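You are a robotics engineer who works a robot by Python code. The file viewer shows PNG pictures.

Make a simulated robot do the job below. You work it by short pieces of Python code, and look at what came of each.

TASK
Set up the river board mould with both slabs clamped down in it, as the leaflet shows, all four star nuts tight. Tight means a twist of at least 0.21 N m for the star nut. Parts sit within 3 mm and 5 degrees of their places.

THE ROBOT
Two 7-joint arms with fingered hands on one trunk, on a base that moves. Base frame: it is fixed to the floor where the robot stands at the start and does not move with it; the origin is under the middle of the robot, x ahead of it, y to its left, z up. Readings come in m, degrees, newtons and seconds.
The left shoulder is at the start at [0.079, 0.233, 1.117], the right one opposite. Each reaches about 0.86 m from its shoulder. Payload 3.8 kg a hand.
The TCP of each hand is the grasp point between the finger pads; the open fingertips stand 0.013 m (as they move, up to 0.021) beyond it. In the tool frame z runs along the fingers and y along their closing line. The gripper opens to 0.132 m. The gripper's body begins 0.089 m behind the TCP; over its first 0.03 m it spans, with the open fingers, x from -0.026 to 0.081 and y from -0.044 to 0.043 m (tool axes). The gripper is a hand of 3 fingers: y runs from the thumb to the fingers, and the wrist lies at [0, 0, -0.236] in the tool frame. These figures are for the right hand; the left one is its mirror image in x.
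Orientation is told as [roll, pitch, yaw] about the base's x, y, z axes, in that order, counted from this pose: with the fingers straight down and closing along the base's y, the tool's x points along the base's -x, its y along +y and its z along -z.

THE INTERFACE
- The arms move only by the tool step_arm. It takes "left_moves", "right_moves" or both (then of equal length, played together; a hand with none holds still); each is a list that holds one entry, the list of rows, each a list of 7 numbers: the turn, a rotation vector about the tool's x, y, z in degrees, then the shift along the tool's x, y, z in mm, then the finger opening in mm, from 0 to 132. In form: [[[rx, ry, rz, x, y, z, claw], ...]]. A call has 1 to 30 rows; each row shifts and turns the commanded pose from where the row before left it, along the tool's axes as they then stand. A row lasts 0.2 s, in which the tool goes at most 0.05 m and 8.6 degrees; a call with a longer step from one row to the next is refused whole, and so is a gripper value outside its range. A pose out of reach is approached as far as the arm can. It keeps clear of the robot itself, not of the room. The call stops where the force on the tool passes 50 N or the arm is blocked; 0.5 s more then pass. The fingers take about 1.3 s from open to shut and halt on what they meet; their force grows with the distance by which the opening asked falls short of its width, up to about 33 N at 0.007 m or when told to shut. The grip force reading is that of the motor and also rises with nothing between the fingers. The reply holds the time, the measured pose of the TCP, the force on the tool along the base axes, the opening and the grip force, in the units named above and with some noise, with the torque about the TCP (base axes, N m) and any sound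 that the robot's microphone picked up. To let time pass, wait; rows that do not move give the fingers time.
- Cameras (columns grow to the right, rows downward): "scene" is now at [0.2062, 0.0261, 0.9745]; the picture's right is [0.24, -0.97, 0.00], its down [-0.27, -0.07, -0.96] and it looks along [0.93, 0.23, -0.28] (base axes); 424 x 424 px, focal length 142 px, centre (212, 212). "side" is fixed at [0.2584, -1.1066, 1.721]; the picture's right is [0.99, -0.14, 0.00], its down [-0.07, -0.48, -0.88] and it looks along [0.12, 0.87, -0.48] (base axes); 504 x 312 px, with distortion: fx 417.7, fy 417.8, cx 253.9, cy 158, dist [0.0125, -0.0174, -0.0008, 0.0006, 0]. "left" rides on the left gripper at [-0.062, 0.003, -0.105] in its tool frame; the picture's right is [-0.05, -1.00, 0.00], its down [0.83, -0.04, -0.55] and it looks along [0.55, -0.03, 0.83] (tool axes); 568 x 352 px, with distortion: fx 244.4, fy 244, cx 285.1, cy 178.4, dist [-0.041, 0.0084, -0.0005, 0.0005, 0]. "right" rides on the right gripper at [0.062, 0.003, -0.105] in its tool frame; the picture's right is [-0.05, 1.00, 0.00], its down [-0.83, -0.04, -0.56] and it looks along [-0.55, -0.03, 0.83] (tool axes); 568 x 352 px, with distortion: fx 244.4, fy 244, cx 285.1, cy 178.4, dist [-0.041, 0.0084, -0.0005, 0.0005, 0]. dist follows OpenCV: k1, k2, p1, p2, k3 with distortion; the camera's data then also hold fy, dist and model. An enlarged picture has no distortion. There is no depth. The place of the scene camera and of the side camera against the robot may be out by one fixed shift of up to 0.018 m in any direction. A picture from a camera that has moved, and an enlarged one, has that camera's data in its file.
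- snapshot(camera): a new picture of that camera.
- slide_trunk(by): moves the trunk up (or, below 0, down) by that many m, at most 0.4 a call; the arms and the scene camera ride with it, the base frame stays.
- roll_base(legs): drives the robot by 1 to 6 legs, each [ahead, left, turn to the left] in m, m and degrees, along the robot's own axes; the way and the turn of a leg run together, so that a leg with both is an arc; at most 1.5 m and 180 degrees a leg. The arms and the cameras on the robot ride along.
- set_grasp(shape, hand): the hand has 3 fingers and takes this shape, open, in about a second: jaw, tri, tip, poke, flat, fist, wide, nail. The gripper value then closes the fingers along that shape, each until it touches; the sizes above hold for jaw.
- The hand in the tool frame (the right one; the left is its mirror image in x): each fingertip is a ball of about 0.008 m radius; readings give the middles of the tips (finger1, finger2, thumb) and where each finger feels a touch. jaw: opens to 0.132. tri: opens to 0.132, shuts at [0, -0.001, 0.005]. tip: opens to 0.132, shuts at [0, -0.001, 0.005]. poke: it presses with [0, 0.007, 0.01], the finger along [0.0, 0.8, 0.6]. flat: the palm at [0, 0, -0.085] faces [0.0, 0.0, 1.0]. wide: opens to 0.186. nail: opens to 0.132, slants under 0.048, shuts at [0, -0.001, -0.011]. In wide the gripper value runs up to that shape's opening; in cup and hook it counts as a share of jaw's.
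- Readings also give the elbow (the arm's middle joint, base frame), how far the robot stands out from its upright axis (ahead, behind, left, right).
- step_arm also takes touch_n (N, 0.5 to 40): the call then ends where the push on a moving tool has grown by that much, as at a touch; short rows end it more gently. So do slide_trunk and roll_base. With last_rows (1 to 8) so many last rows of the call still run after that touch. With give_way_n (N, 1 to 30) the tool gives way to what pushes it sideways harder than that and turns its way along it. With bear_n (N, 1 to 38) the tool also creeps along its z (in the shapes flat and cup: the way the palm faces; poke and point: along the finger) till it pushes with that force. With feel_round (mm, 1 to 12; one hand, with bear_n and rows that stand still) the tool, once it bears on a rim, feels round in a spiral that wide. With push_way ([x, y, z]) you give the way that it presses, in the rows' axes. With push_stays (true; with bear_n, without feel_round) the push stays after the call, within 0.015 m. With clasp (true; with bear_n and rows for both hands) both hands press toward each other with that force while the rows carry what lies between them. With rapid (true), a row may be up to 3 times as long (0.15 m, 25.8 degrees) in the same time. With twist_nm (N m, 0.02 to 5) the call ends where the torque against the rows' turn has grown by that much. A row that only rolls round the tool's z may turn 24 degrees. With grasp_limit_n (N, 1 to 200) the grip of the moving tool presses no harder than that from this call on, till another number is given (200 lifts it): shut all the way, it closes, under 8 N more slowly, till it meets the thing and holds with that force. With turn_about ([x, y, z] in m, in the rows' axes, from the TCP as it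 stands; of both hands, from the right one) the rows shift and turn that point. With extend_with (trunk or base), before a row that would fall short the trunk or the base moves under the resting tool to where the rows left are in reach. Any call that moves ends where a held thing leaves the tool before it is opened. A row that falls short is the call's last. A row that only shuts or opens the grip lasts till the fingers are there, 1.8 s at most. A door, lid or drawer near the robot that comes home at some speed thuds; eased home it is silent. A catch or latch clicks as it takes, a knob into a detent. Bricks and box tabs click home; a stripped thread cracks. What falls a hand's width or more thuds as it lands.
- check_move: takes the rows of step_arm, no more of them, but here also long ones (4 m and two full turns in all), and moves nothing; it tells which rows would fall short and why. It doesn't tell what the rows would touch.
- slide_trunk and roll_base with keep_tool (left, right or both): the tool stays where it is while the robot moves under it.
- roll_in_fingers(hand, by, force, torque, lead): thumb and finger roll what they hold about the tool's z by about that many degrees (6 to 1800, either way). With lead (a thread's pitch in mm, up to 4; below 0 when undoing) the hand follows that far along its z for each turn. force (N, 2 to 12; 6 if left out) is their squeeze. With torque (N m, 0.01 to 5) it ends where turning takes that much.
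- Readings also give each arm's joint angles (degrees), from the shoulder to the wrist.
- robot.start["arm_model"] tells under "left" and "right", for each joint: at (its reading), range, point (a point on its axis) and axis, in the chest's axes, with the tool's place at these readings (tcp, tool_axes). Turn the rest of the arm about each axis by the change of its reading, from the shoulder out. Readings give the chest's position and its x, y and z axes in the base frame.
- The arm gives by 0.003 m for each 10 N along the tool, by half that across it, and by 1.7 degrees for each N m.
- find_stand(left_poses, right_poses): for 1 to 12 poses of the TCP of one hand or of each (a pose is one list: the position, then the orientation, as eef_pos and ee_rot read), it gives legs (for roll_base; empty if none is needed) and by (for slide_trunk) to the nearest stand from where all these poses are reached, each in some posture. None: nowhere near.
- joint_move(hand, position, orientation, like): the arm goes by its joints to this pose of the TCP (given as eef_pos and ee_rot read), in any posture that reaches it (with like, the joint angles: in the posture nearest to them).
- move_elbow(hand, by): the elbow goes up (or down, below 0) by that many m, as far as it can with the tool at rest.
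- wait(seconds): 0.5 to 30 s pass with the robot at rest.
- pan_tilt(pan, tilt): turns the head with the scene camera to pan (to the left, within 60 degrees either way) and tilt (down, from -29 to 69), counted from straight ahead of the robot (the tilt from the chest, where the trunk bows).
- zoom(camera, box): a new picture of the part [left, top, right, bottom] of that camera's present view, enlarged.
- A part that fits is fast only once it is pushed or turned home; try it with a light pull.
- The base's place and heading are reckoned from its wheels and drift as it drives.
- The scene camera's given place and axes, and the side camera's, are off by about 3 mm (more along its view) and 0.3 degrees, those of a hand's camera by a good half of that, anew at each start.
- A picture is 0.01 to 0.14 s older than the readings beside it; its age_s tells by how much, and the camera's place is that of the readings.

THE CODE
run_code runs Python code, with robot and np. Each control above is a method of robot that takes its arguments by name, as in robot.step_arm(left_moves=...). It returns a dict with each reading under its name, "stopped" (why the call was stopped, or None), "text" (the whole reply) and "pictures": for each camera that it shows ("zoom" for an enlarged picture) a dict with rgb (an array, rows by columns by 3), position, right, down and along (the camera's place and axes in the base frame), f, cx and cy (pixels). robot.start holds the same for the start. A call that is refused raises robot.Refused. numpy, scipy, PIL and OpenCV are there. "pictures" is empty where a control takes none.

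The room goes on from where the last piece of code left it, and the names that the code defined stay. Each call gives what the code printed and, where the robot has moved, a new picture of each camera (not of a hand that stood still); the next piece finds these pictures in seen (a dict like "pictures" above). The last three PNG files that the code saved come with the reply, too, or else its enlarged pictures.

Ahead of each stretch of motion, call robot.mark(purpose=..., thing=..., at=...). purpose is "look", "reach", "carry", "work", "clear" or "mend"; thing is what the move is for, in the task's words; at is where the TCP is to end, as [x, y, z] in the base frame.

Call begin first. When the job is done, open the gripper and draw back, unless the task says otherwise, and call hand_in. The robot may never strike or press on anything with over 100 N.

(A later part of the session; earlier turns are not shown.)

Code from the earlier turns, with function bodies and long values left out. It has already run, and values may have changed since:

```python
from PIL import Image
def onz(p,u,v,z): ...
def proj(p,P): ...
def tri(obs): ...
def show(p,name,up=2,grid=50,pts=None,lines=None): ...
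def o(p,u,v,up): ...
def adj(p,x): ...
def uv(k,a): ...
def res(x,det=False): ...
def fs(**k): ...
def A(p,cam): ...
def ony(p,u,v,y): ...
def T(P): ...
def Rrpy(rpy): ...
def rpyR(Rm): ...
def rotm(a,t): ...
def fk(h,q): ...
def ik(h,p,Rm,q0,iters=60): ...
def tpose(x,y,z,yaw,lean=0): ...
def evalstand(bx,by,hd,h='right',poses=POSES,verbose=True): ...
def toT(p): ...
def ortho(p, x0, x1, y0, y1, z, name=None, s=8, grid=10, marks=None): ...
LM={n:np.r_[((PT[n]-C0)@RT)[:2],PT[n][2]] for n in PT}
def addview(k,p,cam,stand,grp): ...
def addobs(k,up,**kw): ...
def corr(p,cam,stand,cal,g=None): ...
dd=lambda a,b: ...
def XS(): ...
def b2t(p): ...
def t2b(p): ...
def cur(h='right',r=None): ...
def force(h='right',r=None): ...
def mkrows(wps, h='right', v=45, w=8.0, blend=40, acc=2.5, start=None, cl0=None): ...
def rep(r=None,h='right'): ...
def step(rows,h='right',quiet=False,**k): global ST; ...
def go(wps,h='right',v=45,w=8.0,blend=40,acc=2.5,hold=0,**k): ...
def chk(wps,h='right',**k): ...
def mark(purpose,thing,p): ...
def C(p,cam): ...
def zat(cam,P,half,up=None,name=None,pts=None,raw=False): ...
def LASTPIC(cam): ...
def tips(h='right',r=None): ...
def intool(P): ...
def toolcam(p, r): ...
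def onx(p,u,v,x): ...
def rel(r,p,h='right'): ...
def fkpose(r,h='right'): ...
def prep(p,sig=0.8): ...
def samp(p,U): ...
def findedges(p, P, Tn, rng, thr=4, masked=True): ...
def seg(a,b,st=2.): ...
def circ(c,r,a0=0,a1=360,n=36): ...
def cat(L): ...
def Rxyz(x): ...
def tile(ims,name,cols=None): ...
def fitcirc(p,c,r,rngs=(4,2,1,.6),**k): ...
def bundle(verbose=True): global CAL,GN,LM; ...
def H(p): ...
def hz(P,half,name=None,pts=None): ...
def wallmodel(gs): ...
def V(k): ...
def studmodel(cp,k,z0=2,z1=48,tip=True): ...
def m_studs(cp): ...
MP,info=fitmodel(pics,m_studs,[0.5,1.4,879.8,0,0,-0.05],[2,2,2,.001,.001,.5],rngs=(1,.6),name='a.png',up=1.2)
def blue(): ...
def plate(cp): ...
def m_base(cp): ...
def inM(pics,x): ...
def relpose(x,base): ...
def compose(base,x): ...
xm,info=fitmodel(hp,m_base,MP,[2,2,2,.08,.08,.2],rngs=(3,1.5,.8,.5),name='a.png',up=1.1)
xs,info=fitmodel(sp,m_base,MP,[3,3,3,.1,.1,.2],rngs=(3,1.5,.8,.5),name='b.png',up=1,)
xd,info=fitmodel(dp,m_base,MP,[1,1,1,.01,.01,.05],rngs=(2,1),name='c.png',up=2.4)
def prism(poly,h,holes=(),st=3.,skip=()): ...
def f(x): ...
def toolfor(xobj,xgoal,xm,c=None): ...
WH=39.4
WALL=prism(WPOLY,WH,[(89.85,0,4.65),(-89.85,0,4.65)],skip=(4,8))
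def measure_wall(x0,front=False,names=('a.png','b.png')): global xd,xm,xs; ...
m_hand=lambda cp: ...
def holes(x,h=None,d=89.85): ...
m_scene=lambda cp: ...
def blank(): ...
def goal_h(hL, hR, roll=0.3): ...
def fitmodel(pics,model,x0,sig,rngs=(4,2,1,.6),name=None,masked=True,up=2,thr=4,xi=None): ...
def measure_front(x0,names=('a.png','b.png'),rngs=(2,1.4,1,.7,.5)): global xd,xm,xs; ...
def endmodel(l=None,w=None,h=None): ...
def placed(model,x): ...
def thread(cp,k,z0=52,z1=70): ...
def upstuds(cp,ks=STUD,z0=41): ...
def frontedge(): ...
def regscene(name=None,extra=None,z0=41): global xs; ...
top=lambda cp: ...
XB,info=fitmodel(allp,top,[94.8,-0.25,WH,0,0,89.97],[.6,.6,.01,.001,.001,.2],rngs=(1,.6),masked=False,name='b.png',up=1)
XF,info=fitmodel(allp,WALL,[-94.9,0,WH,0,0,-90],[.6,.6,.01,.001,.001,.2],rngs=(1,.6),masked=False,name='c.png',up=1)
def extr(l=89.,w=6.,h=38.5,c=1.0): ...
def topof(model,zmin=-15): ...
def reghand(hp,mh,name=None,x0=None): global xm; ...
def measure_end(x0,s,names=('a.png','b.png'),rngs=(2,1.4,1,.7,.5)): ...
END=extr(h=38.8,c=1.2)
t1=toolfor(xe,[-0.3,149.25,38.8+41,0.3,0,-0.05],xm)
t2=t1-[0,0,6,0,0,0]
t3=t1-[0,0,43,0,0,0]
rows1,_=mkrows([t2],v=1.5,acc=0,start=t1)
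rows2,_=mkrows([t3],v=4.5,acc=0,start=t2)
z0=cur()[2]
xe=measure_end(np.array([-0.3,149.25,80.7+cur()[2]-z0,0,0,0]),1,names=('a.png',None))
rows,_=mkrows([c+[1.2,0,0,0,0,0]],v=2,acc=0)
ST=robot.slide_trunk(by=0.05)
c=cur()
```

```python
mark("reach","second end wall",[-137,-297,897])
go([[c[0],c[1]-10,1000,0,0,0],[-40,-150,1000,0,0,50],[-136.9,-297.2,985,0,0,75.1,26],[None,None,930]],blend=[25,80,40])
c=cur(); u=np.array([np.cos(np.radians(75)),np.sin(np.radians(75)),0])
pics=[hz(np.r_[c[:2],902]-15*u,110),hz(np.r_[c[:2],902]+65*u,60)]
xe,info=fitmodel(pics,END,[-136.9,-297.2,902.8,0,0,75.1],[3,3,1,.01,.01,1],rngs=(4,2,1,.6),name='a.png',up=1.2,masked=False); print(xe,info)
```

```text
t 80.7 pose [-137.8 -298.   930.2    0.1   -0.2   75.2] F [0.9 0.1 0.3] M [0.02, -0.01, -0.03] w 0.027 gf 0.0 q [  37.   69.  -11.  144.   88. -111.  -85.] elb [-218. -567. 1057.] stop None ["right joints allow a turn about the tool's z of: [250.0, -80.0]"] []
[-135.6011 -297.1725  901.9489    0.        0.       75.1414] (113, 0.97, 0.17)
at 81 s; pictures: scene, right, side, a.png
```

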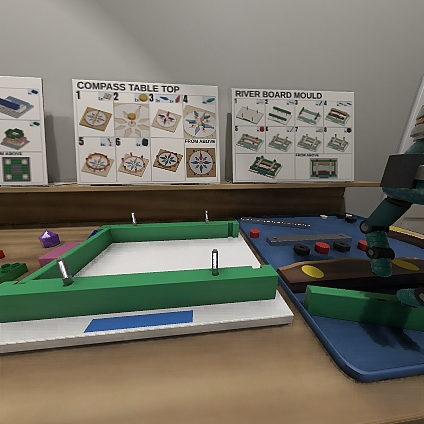

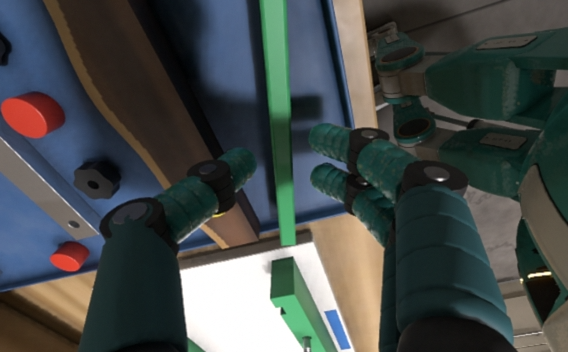

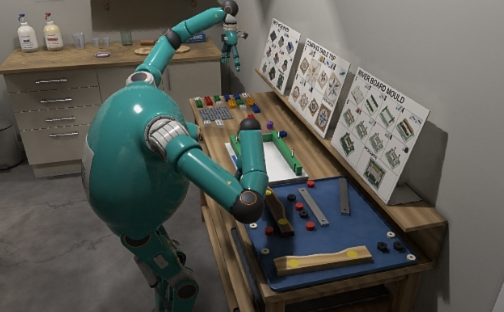

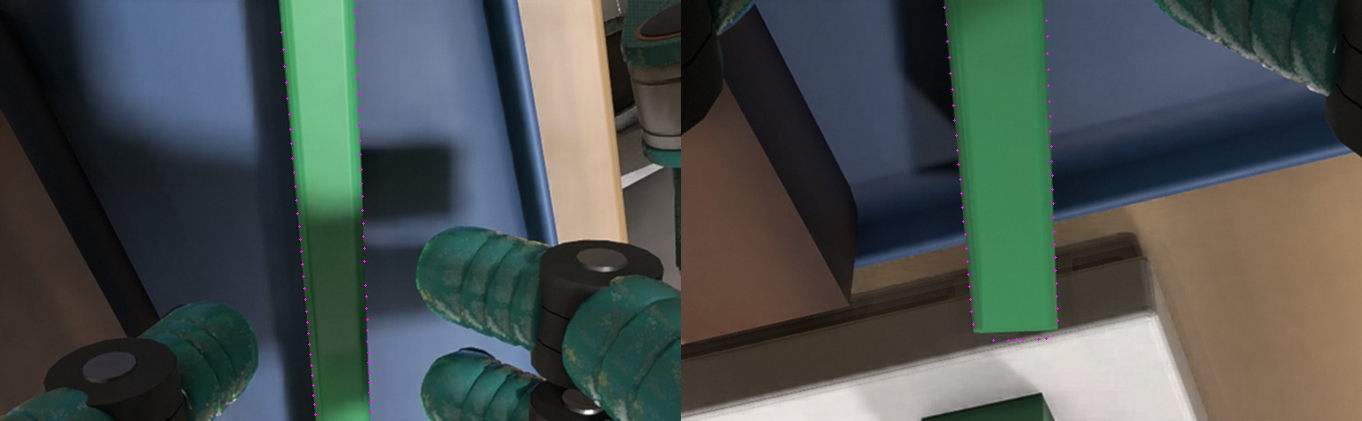

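```python
rows,_=mkrows([[-136.1,-299.0,xe[2]-3.5,0,0,xe[5],20]],v=12,acc=1.5)
step(rows+[[0,0,0,0,0,0,0]])
mark("carry","second end wall",[0,-148.5,917])
c=cur()
go([[c[0]+3,c[1],965,0,0,72],[-70,-270,1000,0.5,0,35],[0,-148.5,1000,2,0,0],[None,None,962]],v=35,w=7.5,blend=[25,50,25])
c=cur(); hw=[hz(c[:3]+[-10,0,3],110),hz(c[:3]+[70,0,3],55)]
x0,info=fitmodel(hw,END,[c[0],c[1],c[2]+3.5,0,0,c[5]],[2,2,1,.1,.5,2],rngs=(5,3,2,1,.5),masked=False); print(x0,info)
def regscene(name=None,extra=None,z0=41,x0=None,rngs=(3,1.5,.8,.5)):
    global xs
    sp=[zat('scene',[-95,90,925],40),zat('scene',[-40,-90,925],40),zat('scene',[95,90,930],35),zat('scene',[-120,0,880],70)]
    xs,info=fitmodel(sp,lambda cp: cat(upstuds(cp,z0=z0)+blue()+(extra(cp) if extra else [])),MP+[0.1,.7,.1,0,0,0],[2,2,2,.1,.1,.1],rngs=rngs,name=name,up=1.2,xi=xs); print('scene',(xs-MP).round(2),info)
    return sp
regscene('c.png',rngs=(5,3,1.5,.8,.5))
xe=measure_end(relpose(x0,MP+[1,1.5,1.2,0,0,0]),-1,rngs=(3,2,1.4,1,.7,.5))
```

```text
t 83.2 pose [-134.5 -298.4  898.7    0.    -0.1   75.2] F [-0.2  0.2  0.5] M [-0.01, 0.0, 0.05] w 0.0099 gf 32.9 q [  36.   74.  -20.  143.   82. -102.  -87.] elb [-226. -579. 1076.] stop None ["right joints allow a turn about the tool's z of: [260.0, -80.0]"] [('right_touch', [[0.0123, 0.0057, 0.0036], [-0.0114, 0.006, 0.0049], [-0.0003, -0.0051, 0.0034]])]
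t 86.6 pose [  -1.  -145.8  962.     1.9    0.1   -0. ] F [ 0.   0.2 -0.9] M [0.01, 0.0, 0.01] w 0.0099 gf 32.8 q [ 83.  57. -54. 110.  89. -99. -10.] elb [ -83. -439. 1143.] stop None ["right joints allow a turn about the tool's z of: [180.0, -160.0]"] [('right_touch', [[0.0126, 0.0058, 0.005], [-0.0112, 0.0056, 0.0047], [0.0001, -0.006, 0.0031]])]
[   0.3464 -146.4486  967.3135   -0.0021   -0.3294   -0.7077] (96, 0.96, 0.16)
scene [ 0.04  0.82  0.53 -0.03 -0.01 -0.03] (269, 0.93, 0.24)
hand [-0.53  1.29  1.16  0.01  0.    0.04] (275, 0.8, 0.27)
scene [ 0.01  0.8   0.55 -0.04 -0.   -0.03] (272, 0.91, 0.26)
end [   0.43 -149.23   87.69   -0.8     0.18   -0.67] (596, 0.93, 0.35)
ends bottom [[-88.7, -148.72, 49.48], [89.29, -150.81, 48.91]]
at 87 s; pictures: scene, right, side, c.png, b.png, a.png
```

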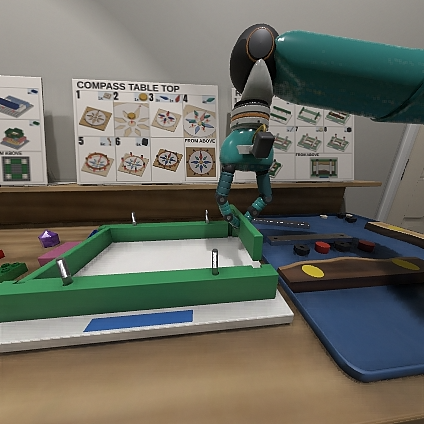

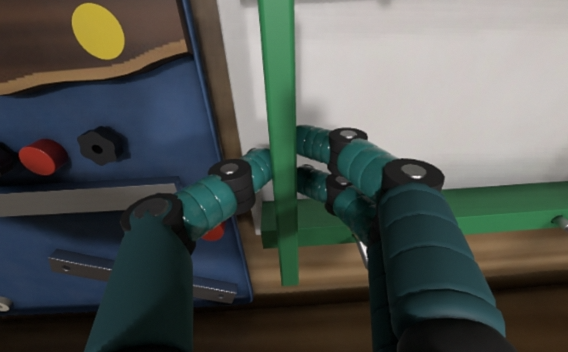

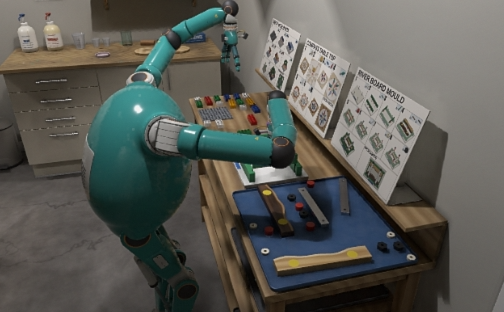

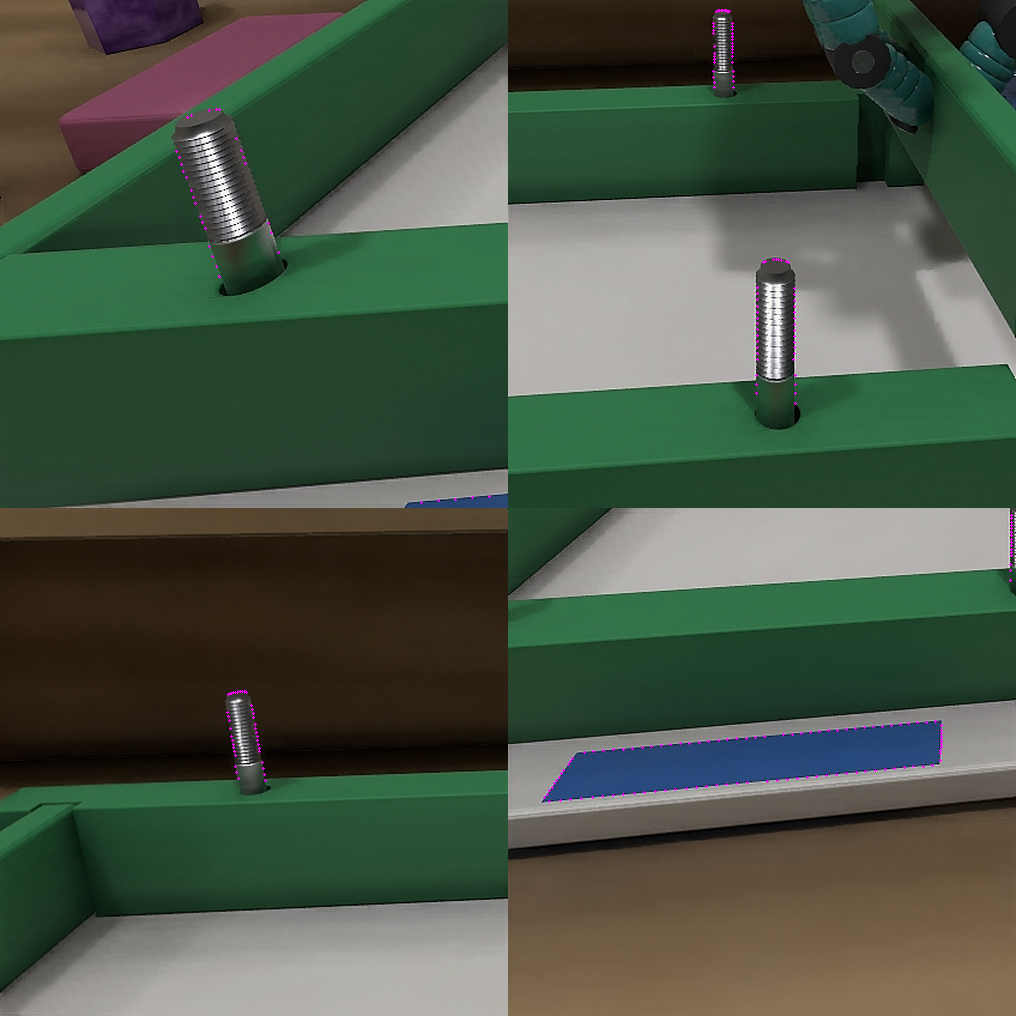

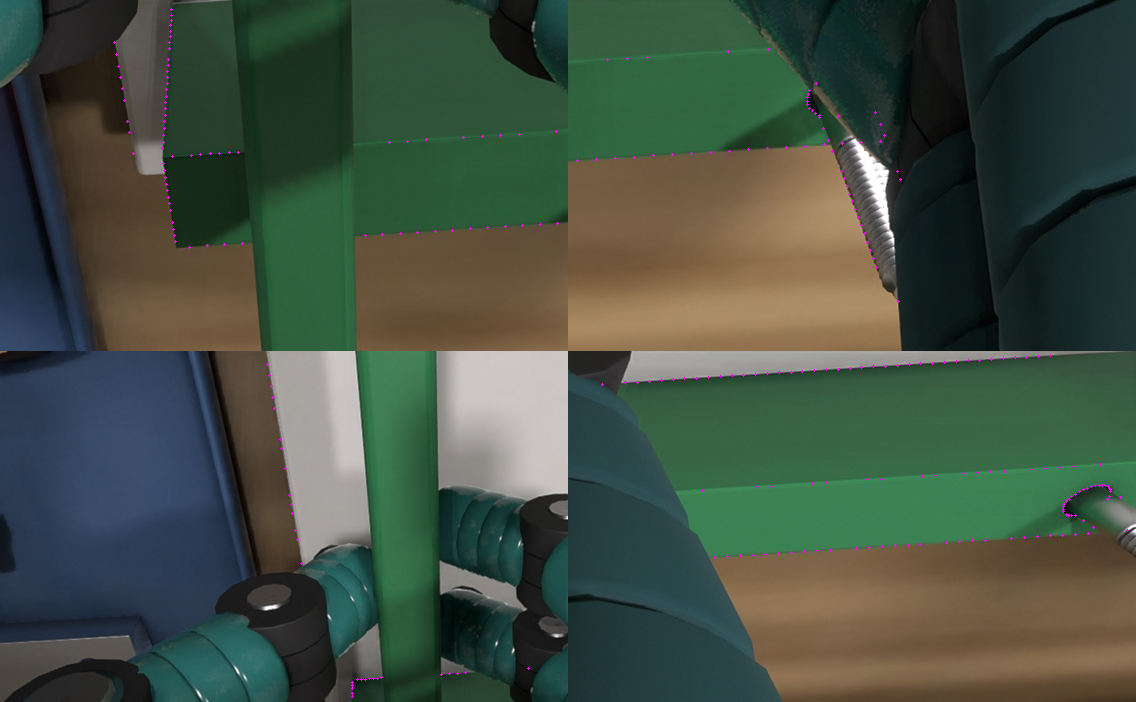

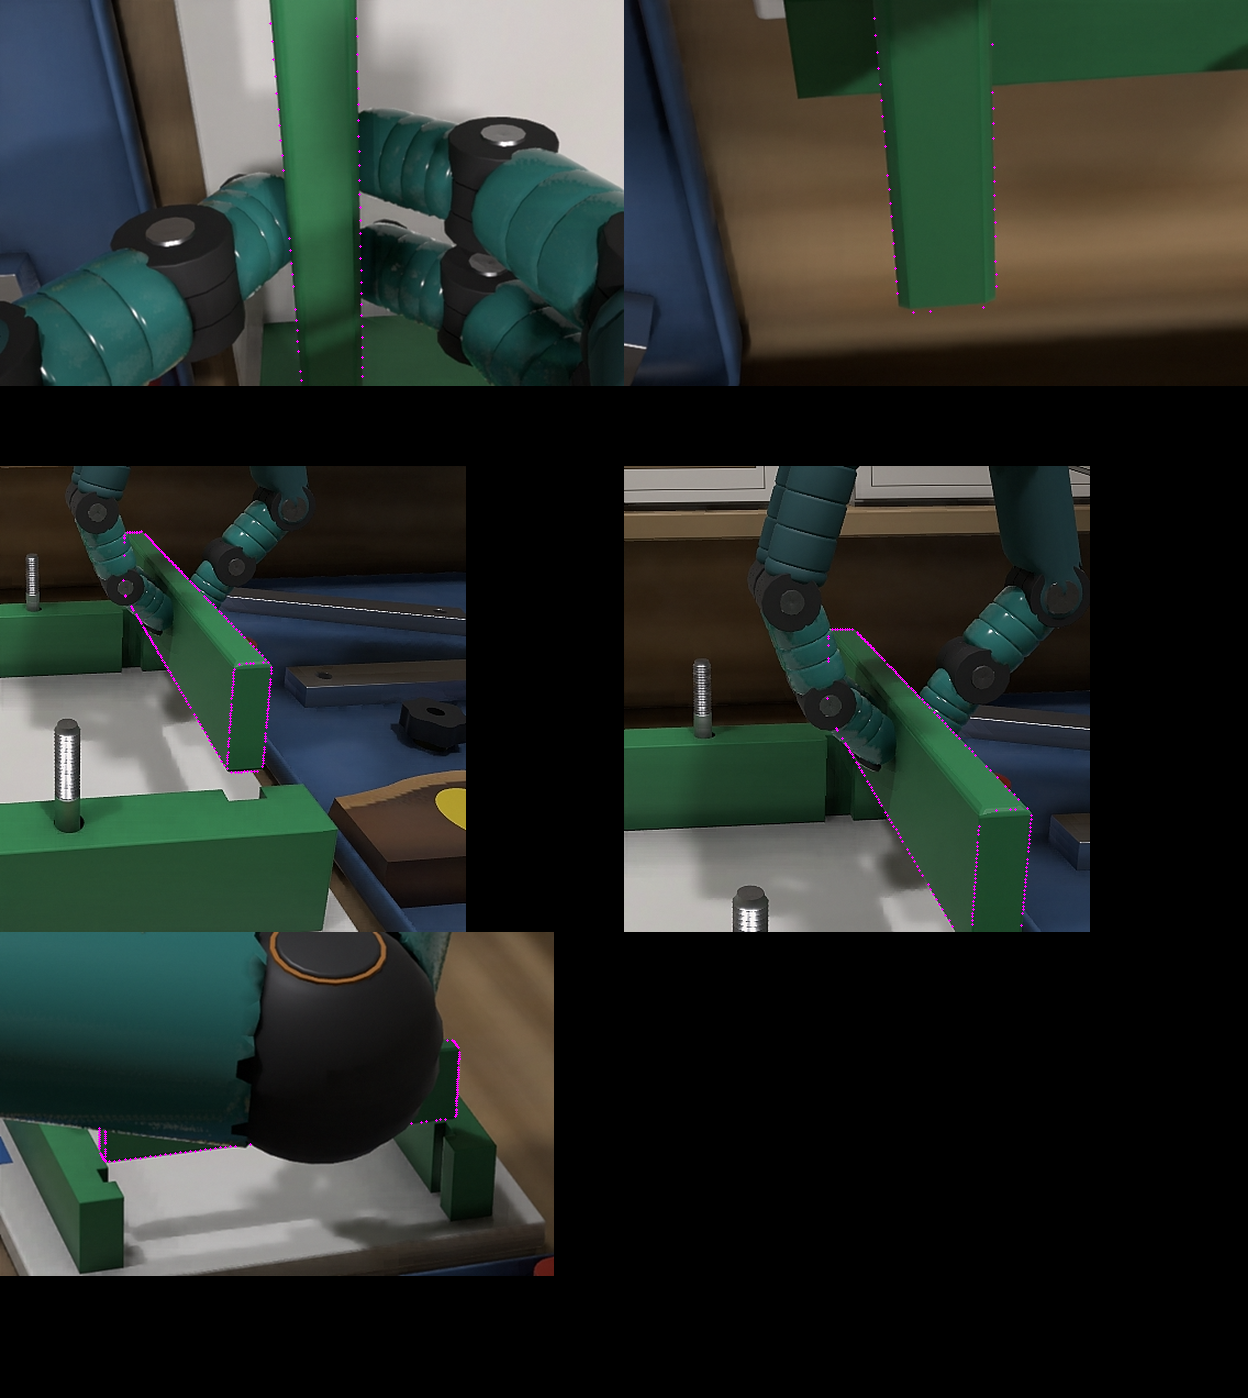

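```python
t1=toolfor(xe,[-0.1,-149.95,38.8+42,0,0,-0.05],xm); t2=t1-[0,0,6,0,0,0]; t3=t1-[0,0,44,0,0,0]
rows,_=mkrows([t1],v=3,acc=0); rows1,_=mkrows([t2],v=1.5,acc=0,start=t1); rows2,_=mkrows([t3],v=4.5,acc=0,start=t2)
z0=cur()[2]; r=step(rows+rows1+rows2,touch_n=4)
zat('scene',[0,-150,900],60,name='a.png'); hz([80,-150,915],70,'b.png')
```

```text
t 90.5 pose [  -2.3 -148.3  915.     2.5   -0.     0.4] F [-0.2  4.  -1.2] M [0.03, 0.02, 0.02] w 0.01 gf 32.7 q [ 78.  56. -56. 111.  84. -94. -12.] elb [ -91. -442. 1116.] stop stopped in row 16 (right hand): the force on the tool changed by as much as was asked; the commanded pose now lies on the row's line, as far along as the tool got ["right joints allow a turn about the tool's z of: [190.0, -160.0]", "stopped in row 16 (right hand): the force on the tool changed by as much as was asked; the commanded pose now lies on the row's line, as far along as the tool got"] [('right_touch', [[0.0122, 0.0056, 0.0049], [-0.0113, 0.0053, 0.0036], [-0.0005, -0.0061, 0.003]])]
at 90 s; pictures: scene, right, side, a.png, b.png
```

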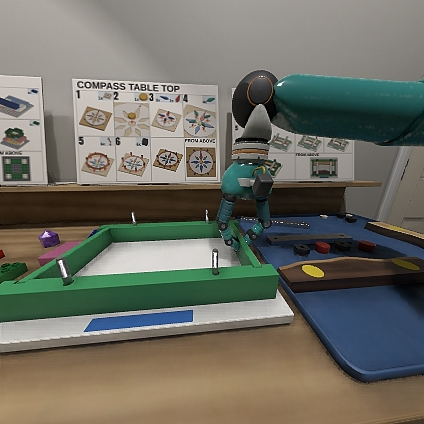

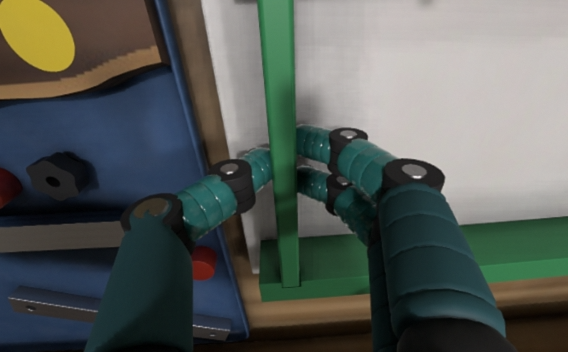

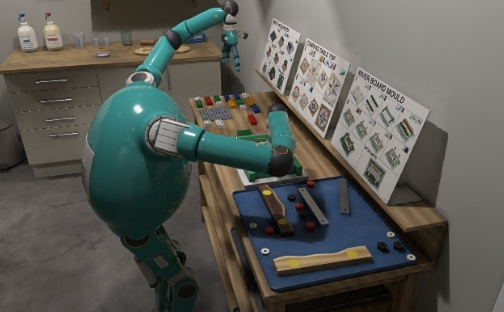

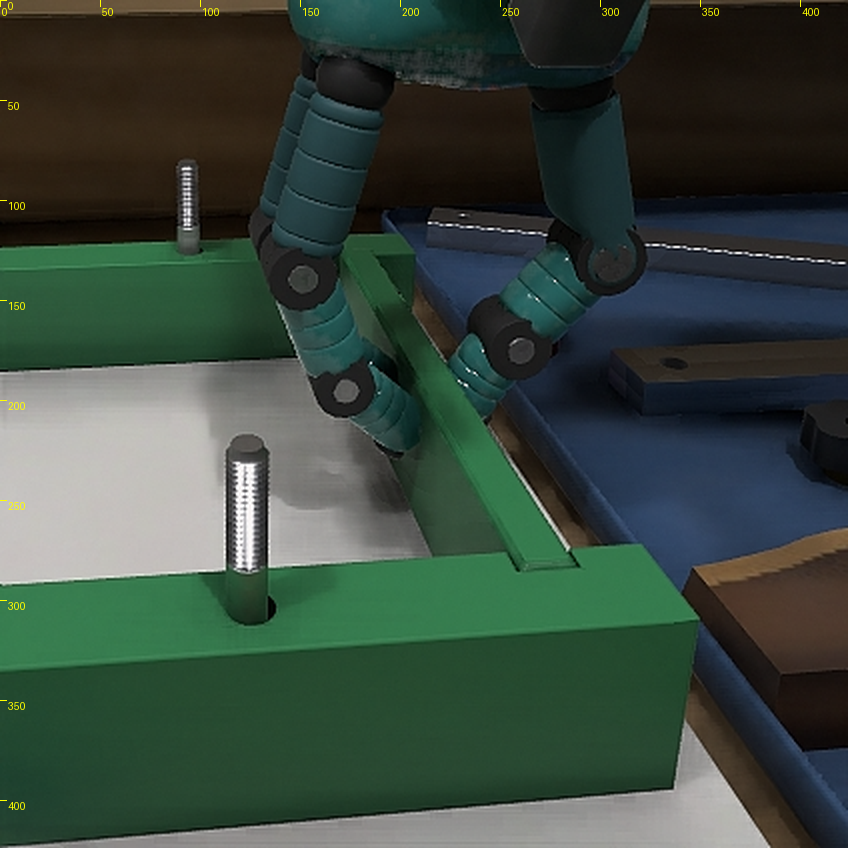

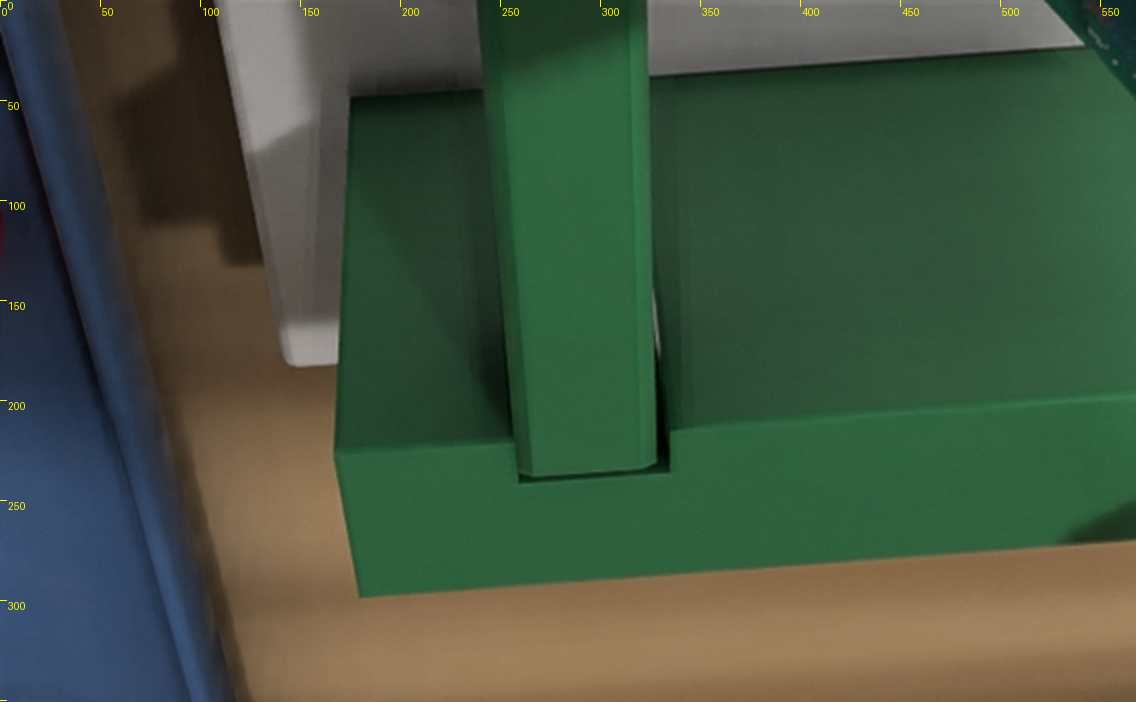

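```python
c=cur(); rows,_=mkrows([c+[0,0.8,-3,0,0,0]],v=1.2,acc=0); step(rows,touch_n=7)
ortho(V('l2'),-110,-10,-500,-200,884.7,'w1.png',s=3.5,grid=20)
ortho(V('r2'),-110,-10,-500,-200,884.7,'w2.png',s=3.5,grid=20)
ortho(V('r9'),-110,-10,-500,-200,884.7,'w3.png',s=3.5,grid=20)
tile([Image.open(f'w{i}.png') for i in(1,2,3)],'a.png',1)
ortho(V('r3'),-160,150,-690,-580,884.7,'w1.png',s=3.5,grid=20)
ortho(V('r4'),-160,150,-690,-580,884.7,'w2.png',s=3.5,grid=20)
ortho(V('d1'),-160,150,-690,-580,884.7,'w3.png',s=3.5,grid=20)
tile([Image.open(f'w{i}.png') for i in(1,2,3)],'b.png',3)
zat('scene',[-60,-260,875],45,name='c.png')
```

```text
t 91.4 pose [  -0.7 -147.6  913.5    2.6    0.1    0.4] F [-0.   1.2  2.7] M [0.02, 0.02, 0.02] w 0.01 gf 32.9 q [ 78.  56. -56. 110.  84. -94. -12.] elb [ -89. -441. 1114.] stop None ["right joints allow a turn about the tool's z of: [190.0, -160.0]"] [('right_touch', [[0.0128, 0.0067, 0.004], [-0.0115, 0.0059, 0.0046], [0.0002, -0.0061, 0.0031]])]
at 91 s; pictures: scene, side, w3.png, b.png, c.png
```

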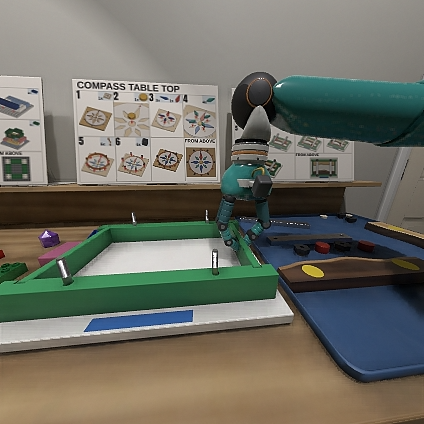

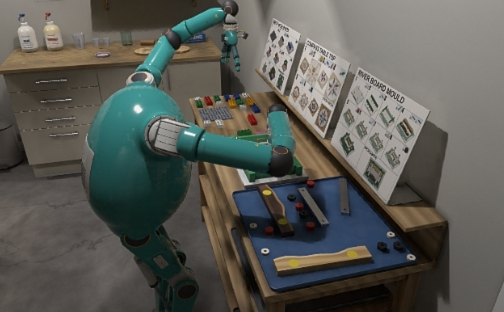

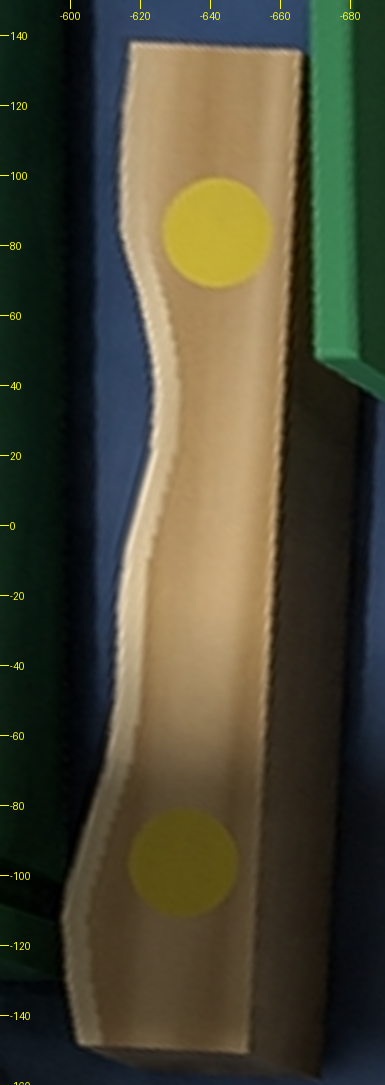

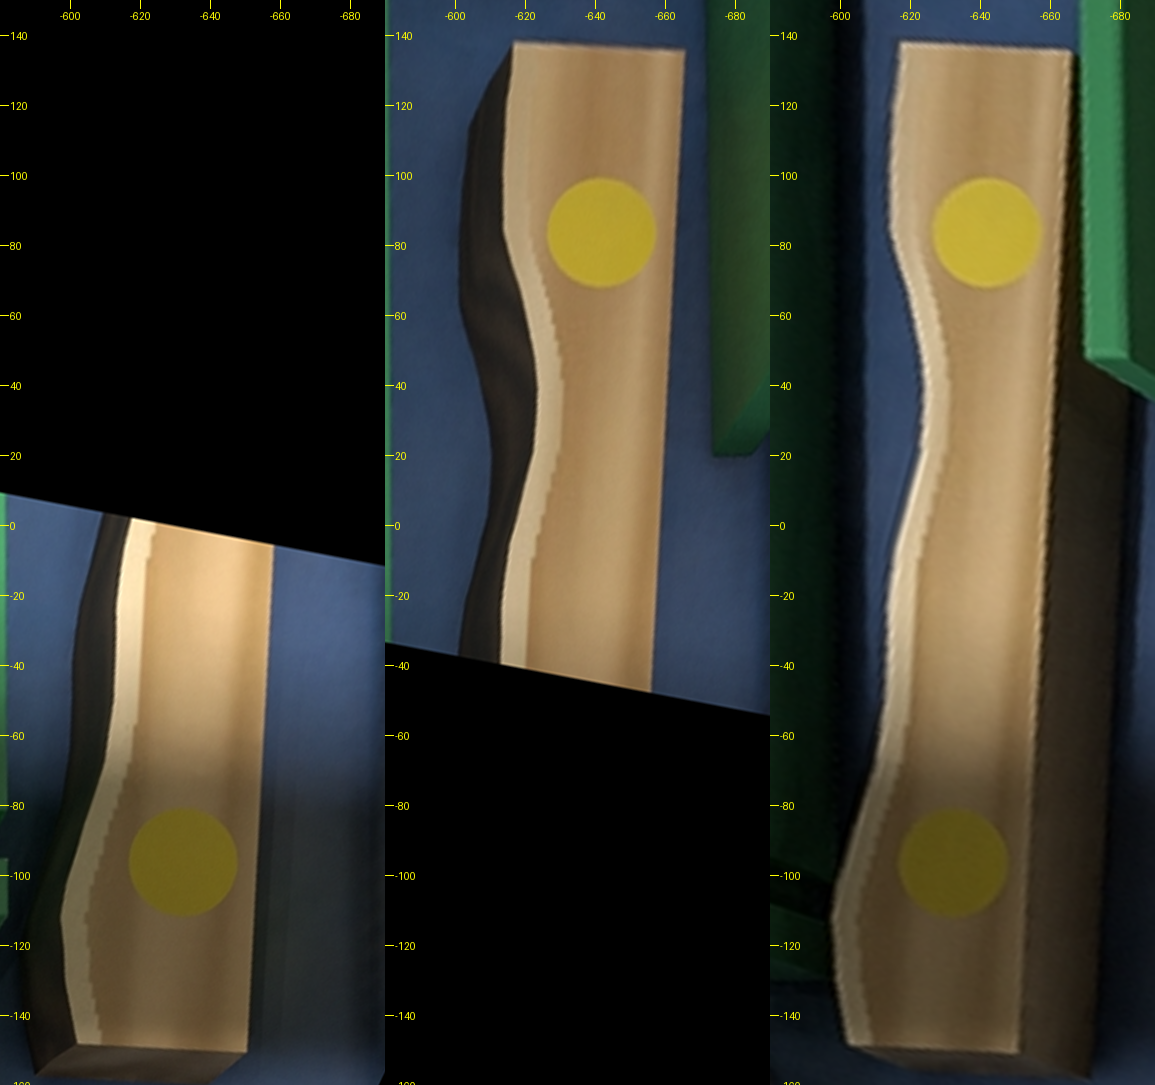

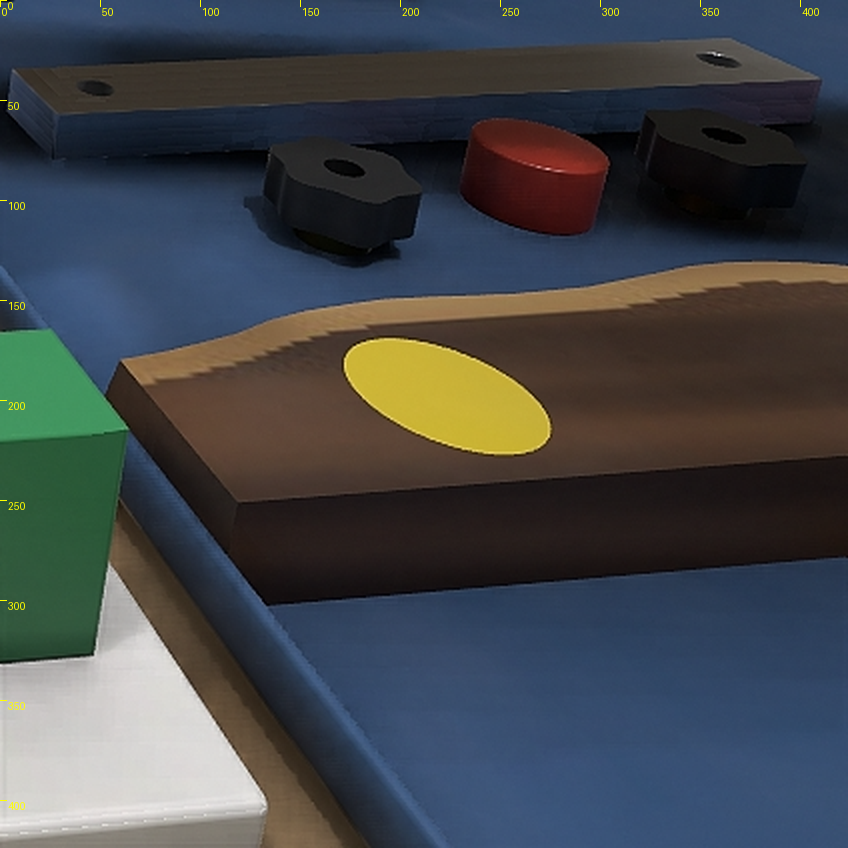

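View /workdir/runs/start0/a.png

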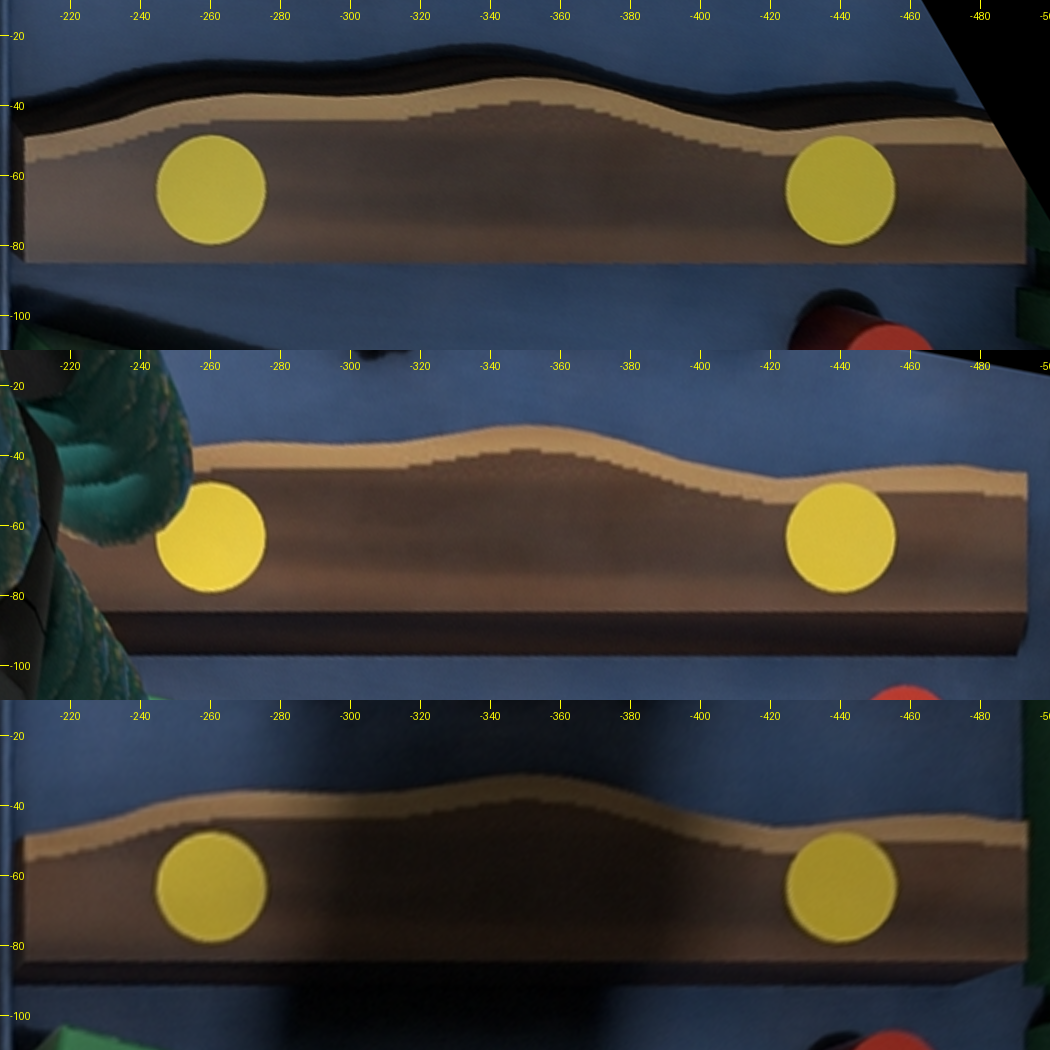

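```python
ST_=21.5; SL=143.15
def slab(live):
    poly=[(-SL,0),(SL,0)]+[(x,y) for x,y in live[::-1]]
    def m(cp):
        wl,wr=live[0][1],live[-1][1]
        L=[seg([-SL+1,0,0],[SL-1,0,0],3),seg([-SL,1,0],[-SL,wl-1,0],1.2),seg([SL,1,0],[SL,wr-1,0],1.2),circ([89.85,21.2,0],15.5,n=48),circ([-89.85,21.2,0],15.5,n=48)] if cp[2]>10 else [seg([-SL+1,0,0],[SL-1,0,0],3)]
        if cp[1]<-5: L+=[seg([-SL+1,0,-ST_],[SL-1,0,-ST_],3)]+[seg([s*SL,0,-1],[s*SL,0,-ST_+1],1.2) for s in(-1,1)]
        for s,w_ in((-1,wl),(1,wr)):
            if cp[0]*s>SL+10: L+=[seg([s*SL,1,-ST_],[s*SL,w_-1,-ST_],1.5),seg([s*SL,0,-1],[s*SL,0,-ST_+1],1.2)]
        return cat(L)
    return m
WAL=slab([(-SL,36.5),(SL,40)]); OAK=slab([(-SL,48.5),(SL,49)])
c=cur()
mark("clear","second end wall",[c[0],c[1],985])
step([[0,0,0,0,0,0,28]],quiet=True)
mark("reach","walnut slab",[-58,-350,882])
wp=[[c[0],c[1]-3,975,1,0,0],[-45,-310,985,0,0,-65,60],[-58,-349,960,0,0,-90,66],[None,None,915]]
chk(wp)
go(wp,blend=[25,40,25])
pics=[hz([-64,-340,885],130),hz([-64,-455,885],80)]
xsl,info=fitmodel(pics,WAL,[-85,-350,885.8,0,0,-90.1],[3,3,1,.01,.01,1],rngs=(4,2,1,.6),name='a.png',up=1.2); print(xsl,info)
```

```text
16 every row is in reach
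right fingertips at the last pose, as now bent (base frame): [[0.512, 0.082, 0.909], [0.515, 0.059, 0.909], [0.469, 0.064, 0.91]]
t 96.3 pose [ -57.2 -350.1  913.9    0.2    0.1  -89.8] F [0.6 1.  0.2] M [-0.01, -0.02, 0.02] w 0.0647 gf 0.0 q [ 59.  95. -49. 128.  92. -80.  60.] elb [-227. -588. 1201.] stop None ["right joints allow a turn about the tool's z of: [110.0, -230.0]"] []
[ -85.4704 -348.3234  884.4408    0.0001    0.0003  -90.0585] (124, 1.0, 0.16)
at 96 s; pictures: scene, right, side, a.png
```

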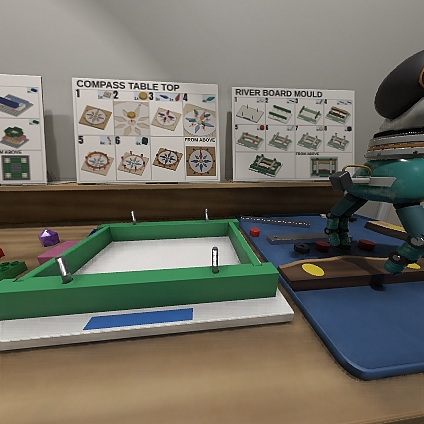

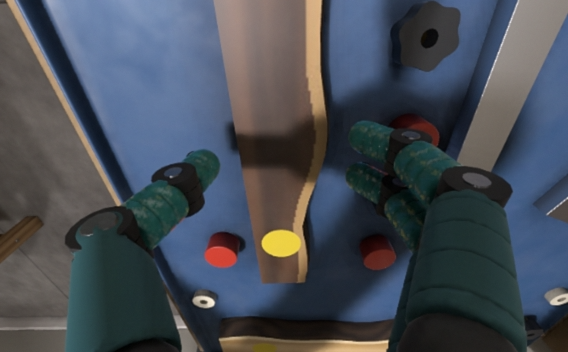

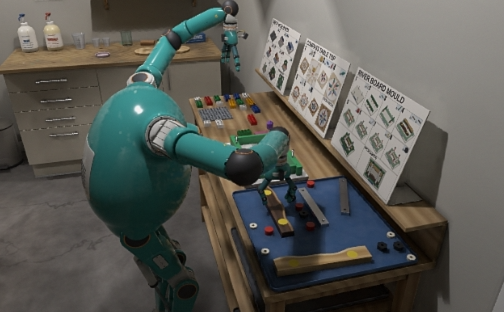

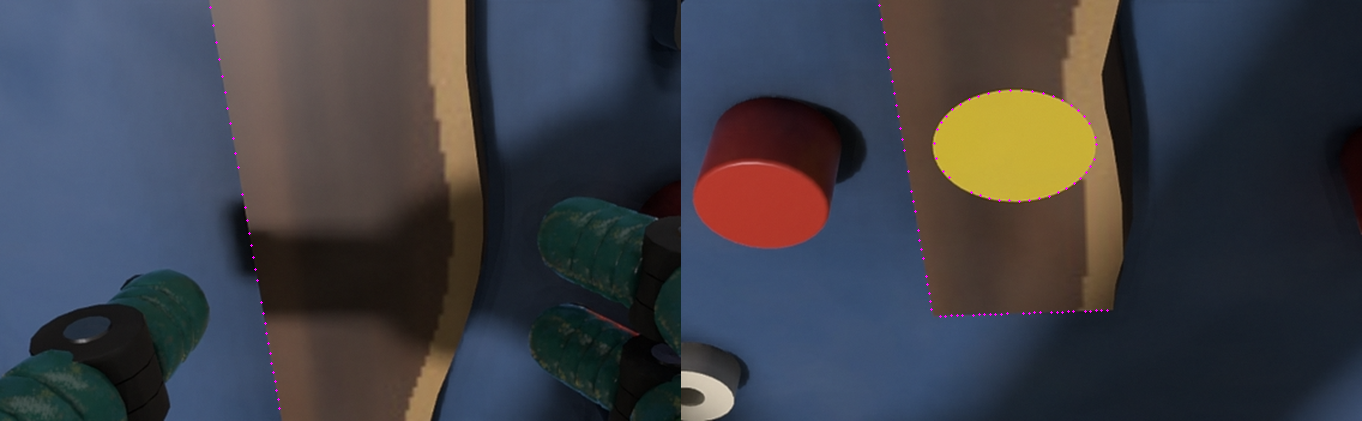

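```python
rows,_=mkrows([[xsl[0]+27.7,xsl[1],xsl[2]-4.5,0,0,xsl[5],64]],v=12,acc=1.5)
step(rows+[[0,0,0,0,0,0,0]]); print(ST['right_fingertips'])
mark("carry","walnut slab",[-22,2,898])
c=cur()
go([[c[0],c[1],950],[-30,-200,985],[-22.3,1.5,985],[None,None,946]],v=40,blend=[30,60,25])
def measure_slab(x0,model,names=('a.png','b.png'),rngs=(2,1.4,1,.7,.5),sig=[3,3,3,2,2,2]):
    P=compose(MP,x0); Rm=Rxyz(P); Pm=P[:3]+Rm@[0,22,0]; u=Rm[:,0]
    s=np.sign(u[1]); ew=XEL if s>0 else XER
    hp=[hz([-95,120*s,915],90),hz([95,120*s,915],90),hz([20,150*s,915],90),hz([-100,0,900],110),hz([95,0,900],110)]
    reghand(hp,lambda cp: cat([topof(placed(WALL,XB),WH-1)(cp),topof(placed(WALL,XF),WH-1)(cp)]+upstuds(cp)+blue()[:2]),names[1])
    regscene()
    hw=[hz(Pm-10*u,130),hz(Pm+115*u,80)]
    sw=[zat('scene',Pm+[0,105,-10],50),zat('scene',Pm+[0,-105,-10],50)]
    dw=[zat('side',Pm+[0,-115,-10],30)]
    x,info=fitmodel(inM(hw,xm)+inM(sw,xs)+inM(dw,xd),model,x0,sig,rngs=rngs,name=names[0],up=1.1,masked=True); print('slab',x.round(2),info)
    print('bottom corners',np.array([Rxyz(x)@[a*SL,b,-ST_]+x[:3] for a in(-1,1) for b in(0,45)]).round(1).tolist())
    if not any(names): blank()
    return x
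XEL=np.array([-0.5,149.4,38.8,0,0,0]); XER=np.array([0,-150.3,38.8,0,0,0])
c=cur(); hw=[hz(c[:3]+[0,10,4],130),hz(c[:3]+[-5,-115,4],80)]
x0,info=fitmodel(hw,WAL,[c[0]-27.7,c[1],c[2]+4.5,0,0,c[5]],[2,2,2,3,1,2],rngs=(5,3,2,1,.5)); print(x0,info)
xsl=measure_slab(relpose(x0,MP+[1,1.5,1.2,0,0,0]),WAL,rngs=(3,2,1.4,1,.7,.5))
```

```text
t 98.7 pose [ -59.  -347.   879.8    0.1    0.1  -90.2] F [-0.1 -0.1  0. ] M [-0.02, 0.0, -0.01] w 0.0495 gf 32.9 q [ 56.  92. -51. 128.  87. -78.  62.] elb [-226. -590. 1184.] stop None ["right joints allow a turn about the tool's z of: [110.0, -230.0]"] [('right_touch', [[0.0104, 0.0273, 0.0052], [-0.0115, 0.0294, 0.0049], [-0.0007, -0.0267, 0.004]])]
[[0.0119, 0.0338, 0.0052], [-0.0119, 0.0341, 0.005], [0.0, -0.0319, 0.0039]]
t 102.0 pose [-24.9   0.9 945.4   0.1  -0.  -90.2] F [ 1.1 -0.2 -2.1] M [-0.03, -0.01, -0.03] w 0.0493 gf 33.2 q [ 95.  33. -64.  95.  86. -97.  90.] elb [ -56. -294. 1146.] stop None ["right joints allow a turn about the tool's z of: [80.0, -260.0]"] [('right_touch', [[0.0108, 0.0288, 0.0047], [-0.0109, 0.0292, 0.0055], [-0.0009, -0.0253, 0.0039]])]
[-51.8965  -0.8139 950.9159  -0.7287  -0.2266 -89.9352] (121, 0.97, 0.12)
hand [-1.44  1.55  1.08 -0.01 -0.01  0.13] (190, 0.87, 0.35)
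scene [-0.13  0.58  0.72 -0.03 -0.01 -0.02] (235, 0.86, 0.22)
slab [-50.84  -2.96  70.7   -0.76  -0.23 -90.08] (595, 0.85, 0.34)
bottom corners [[-50.9, 140.1, 48.6], [-5.9, 140.0, 48.0], [-51.3, -146.2, 49.8], [-6.3, -146.3, 49.2]]
at 102 s; pictures: scene, right, side, b.png, a.png
```

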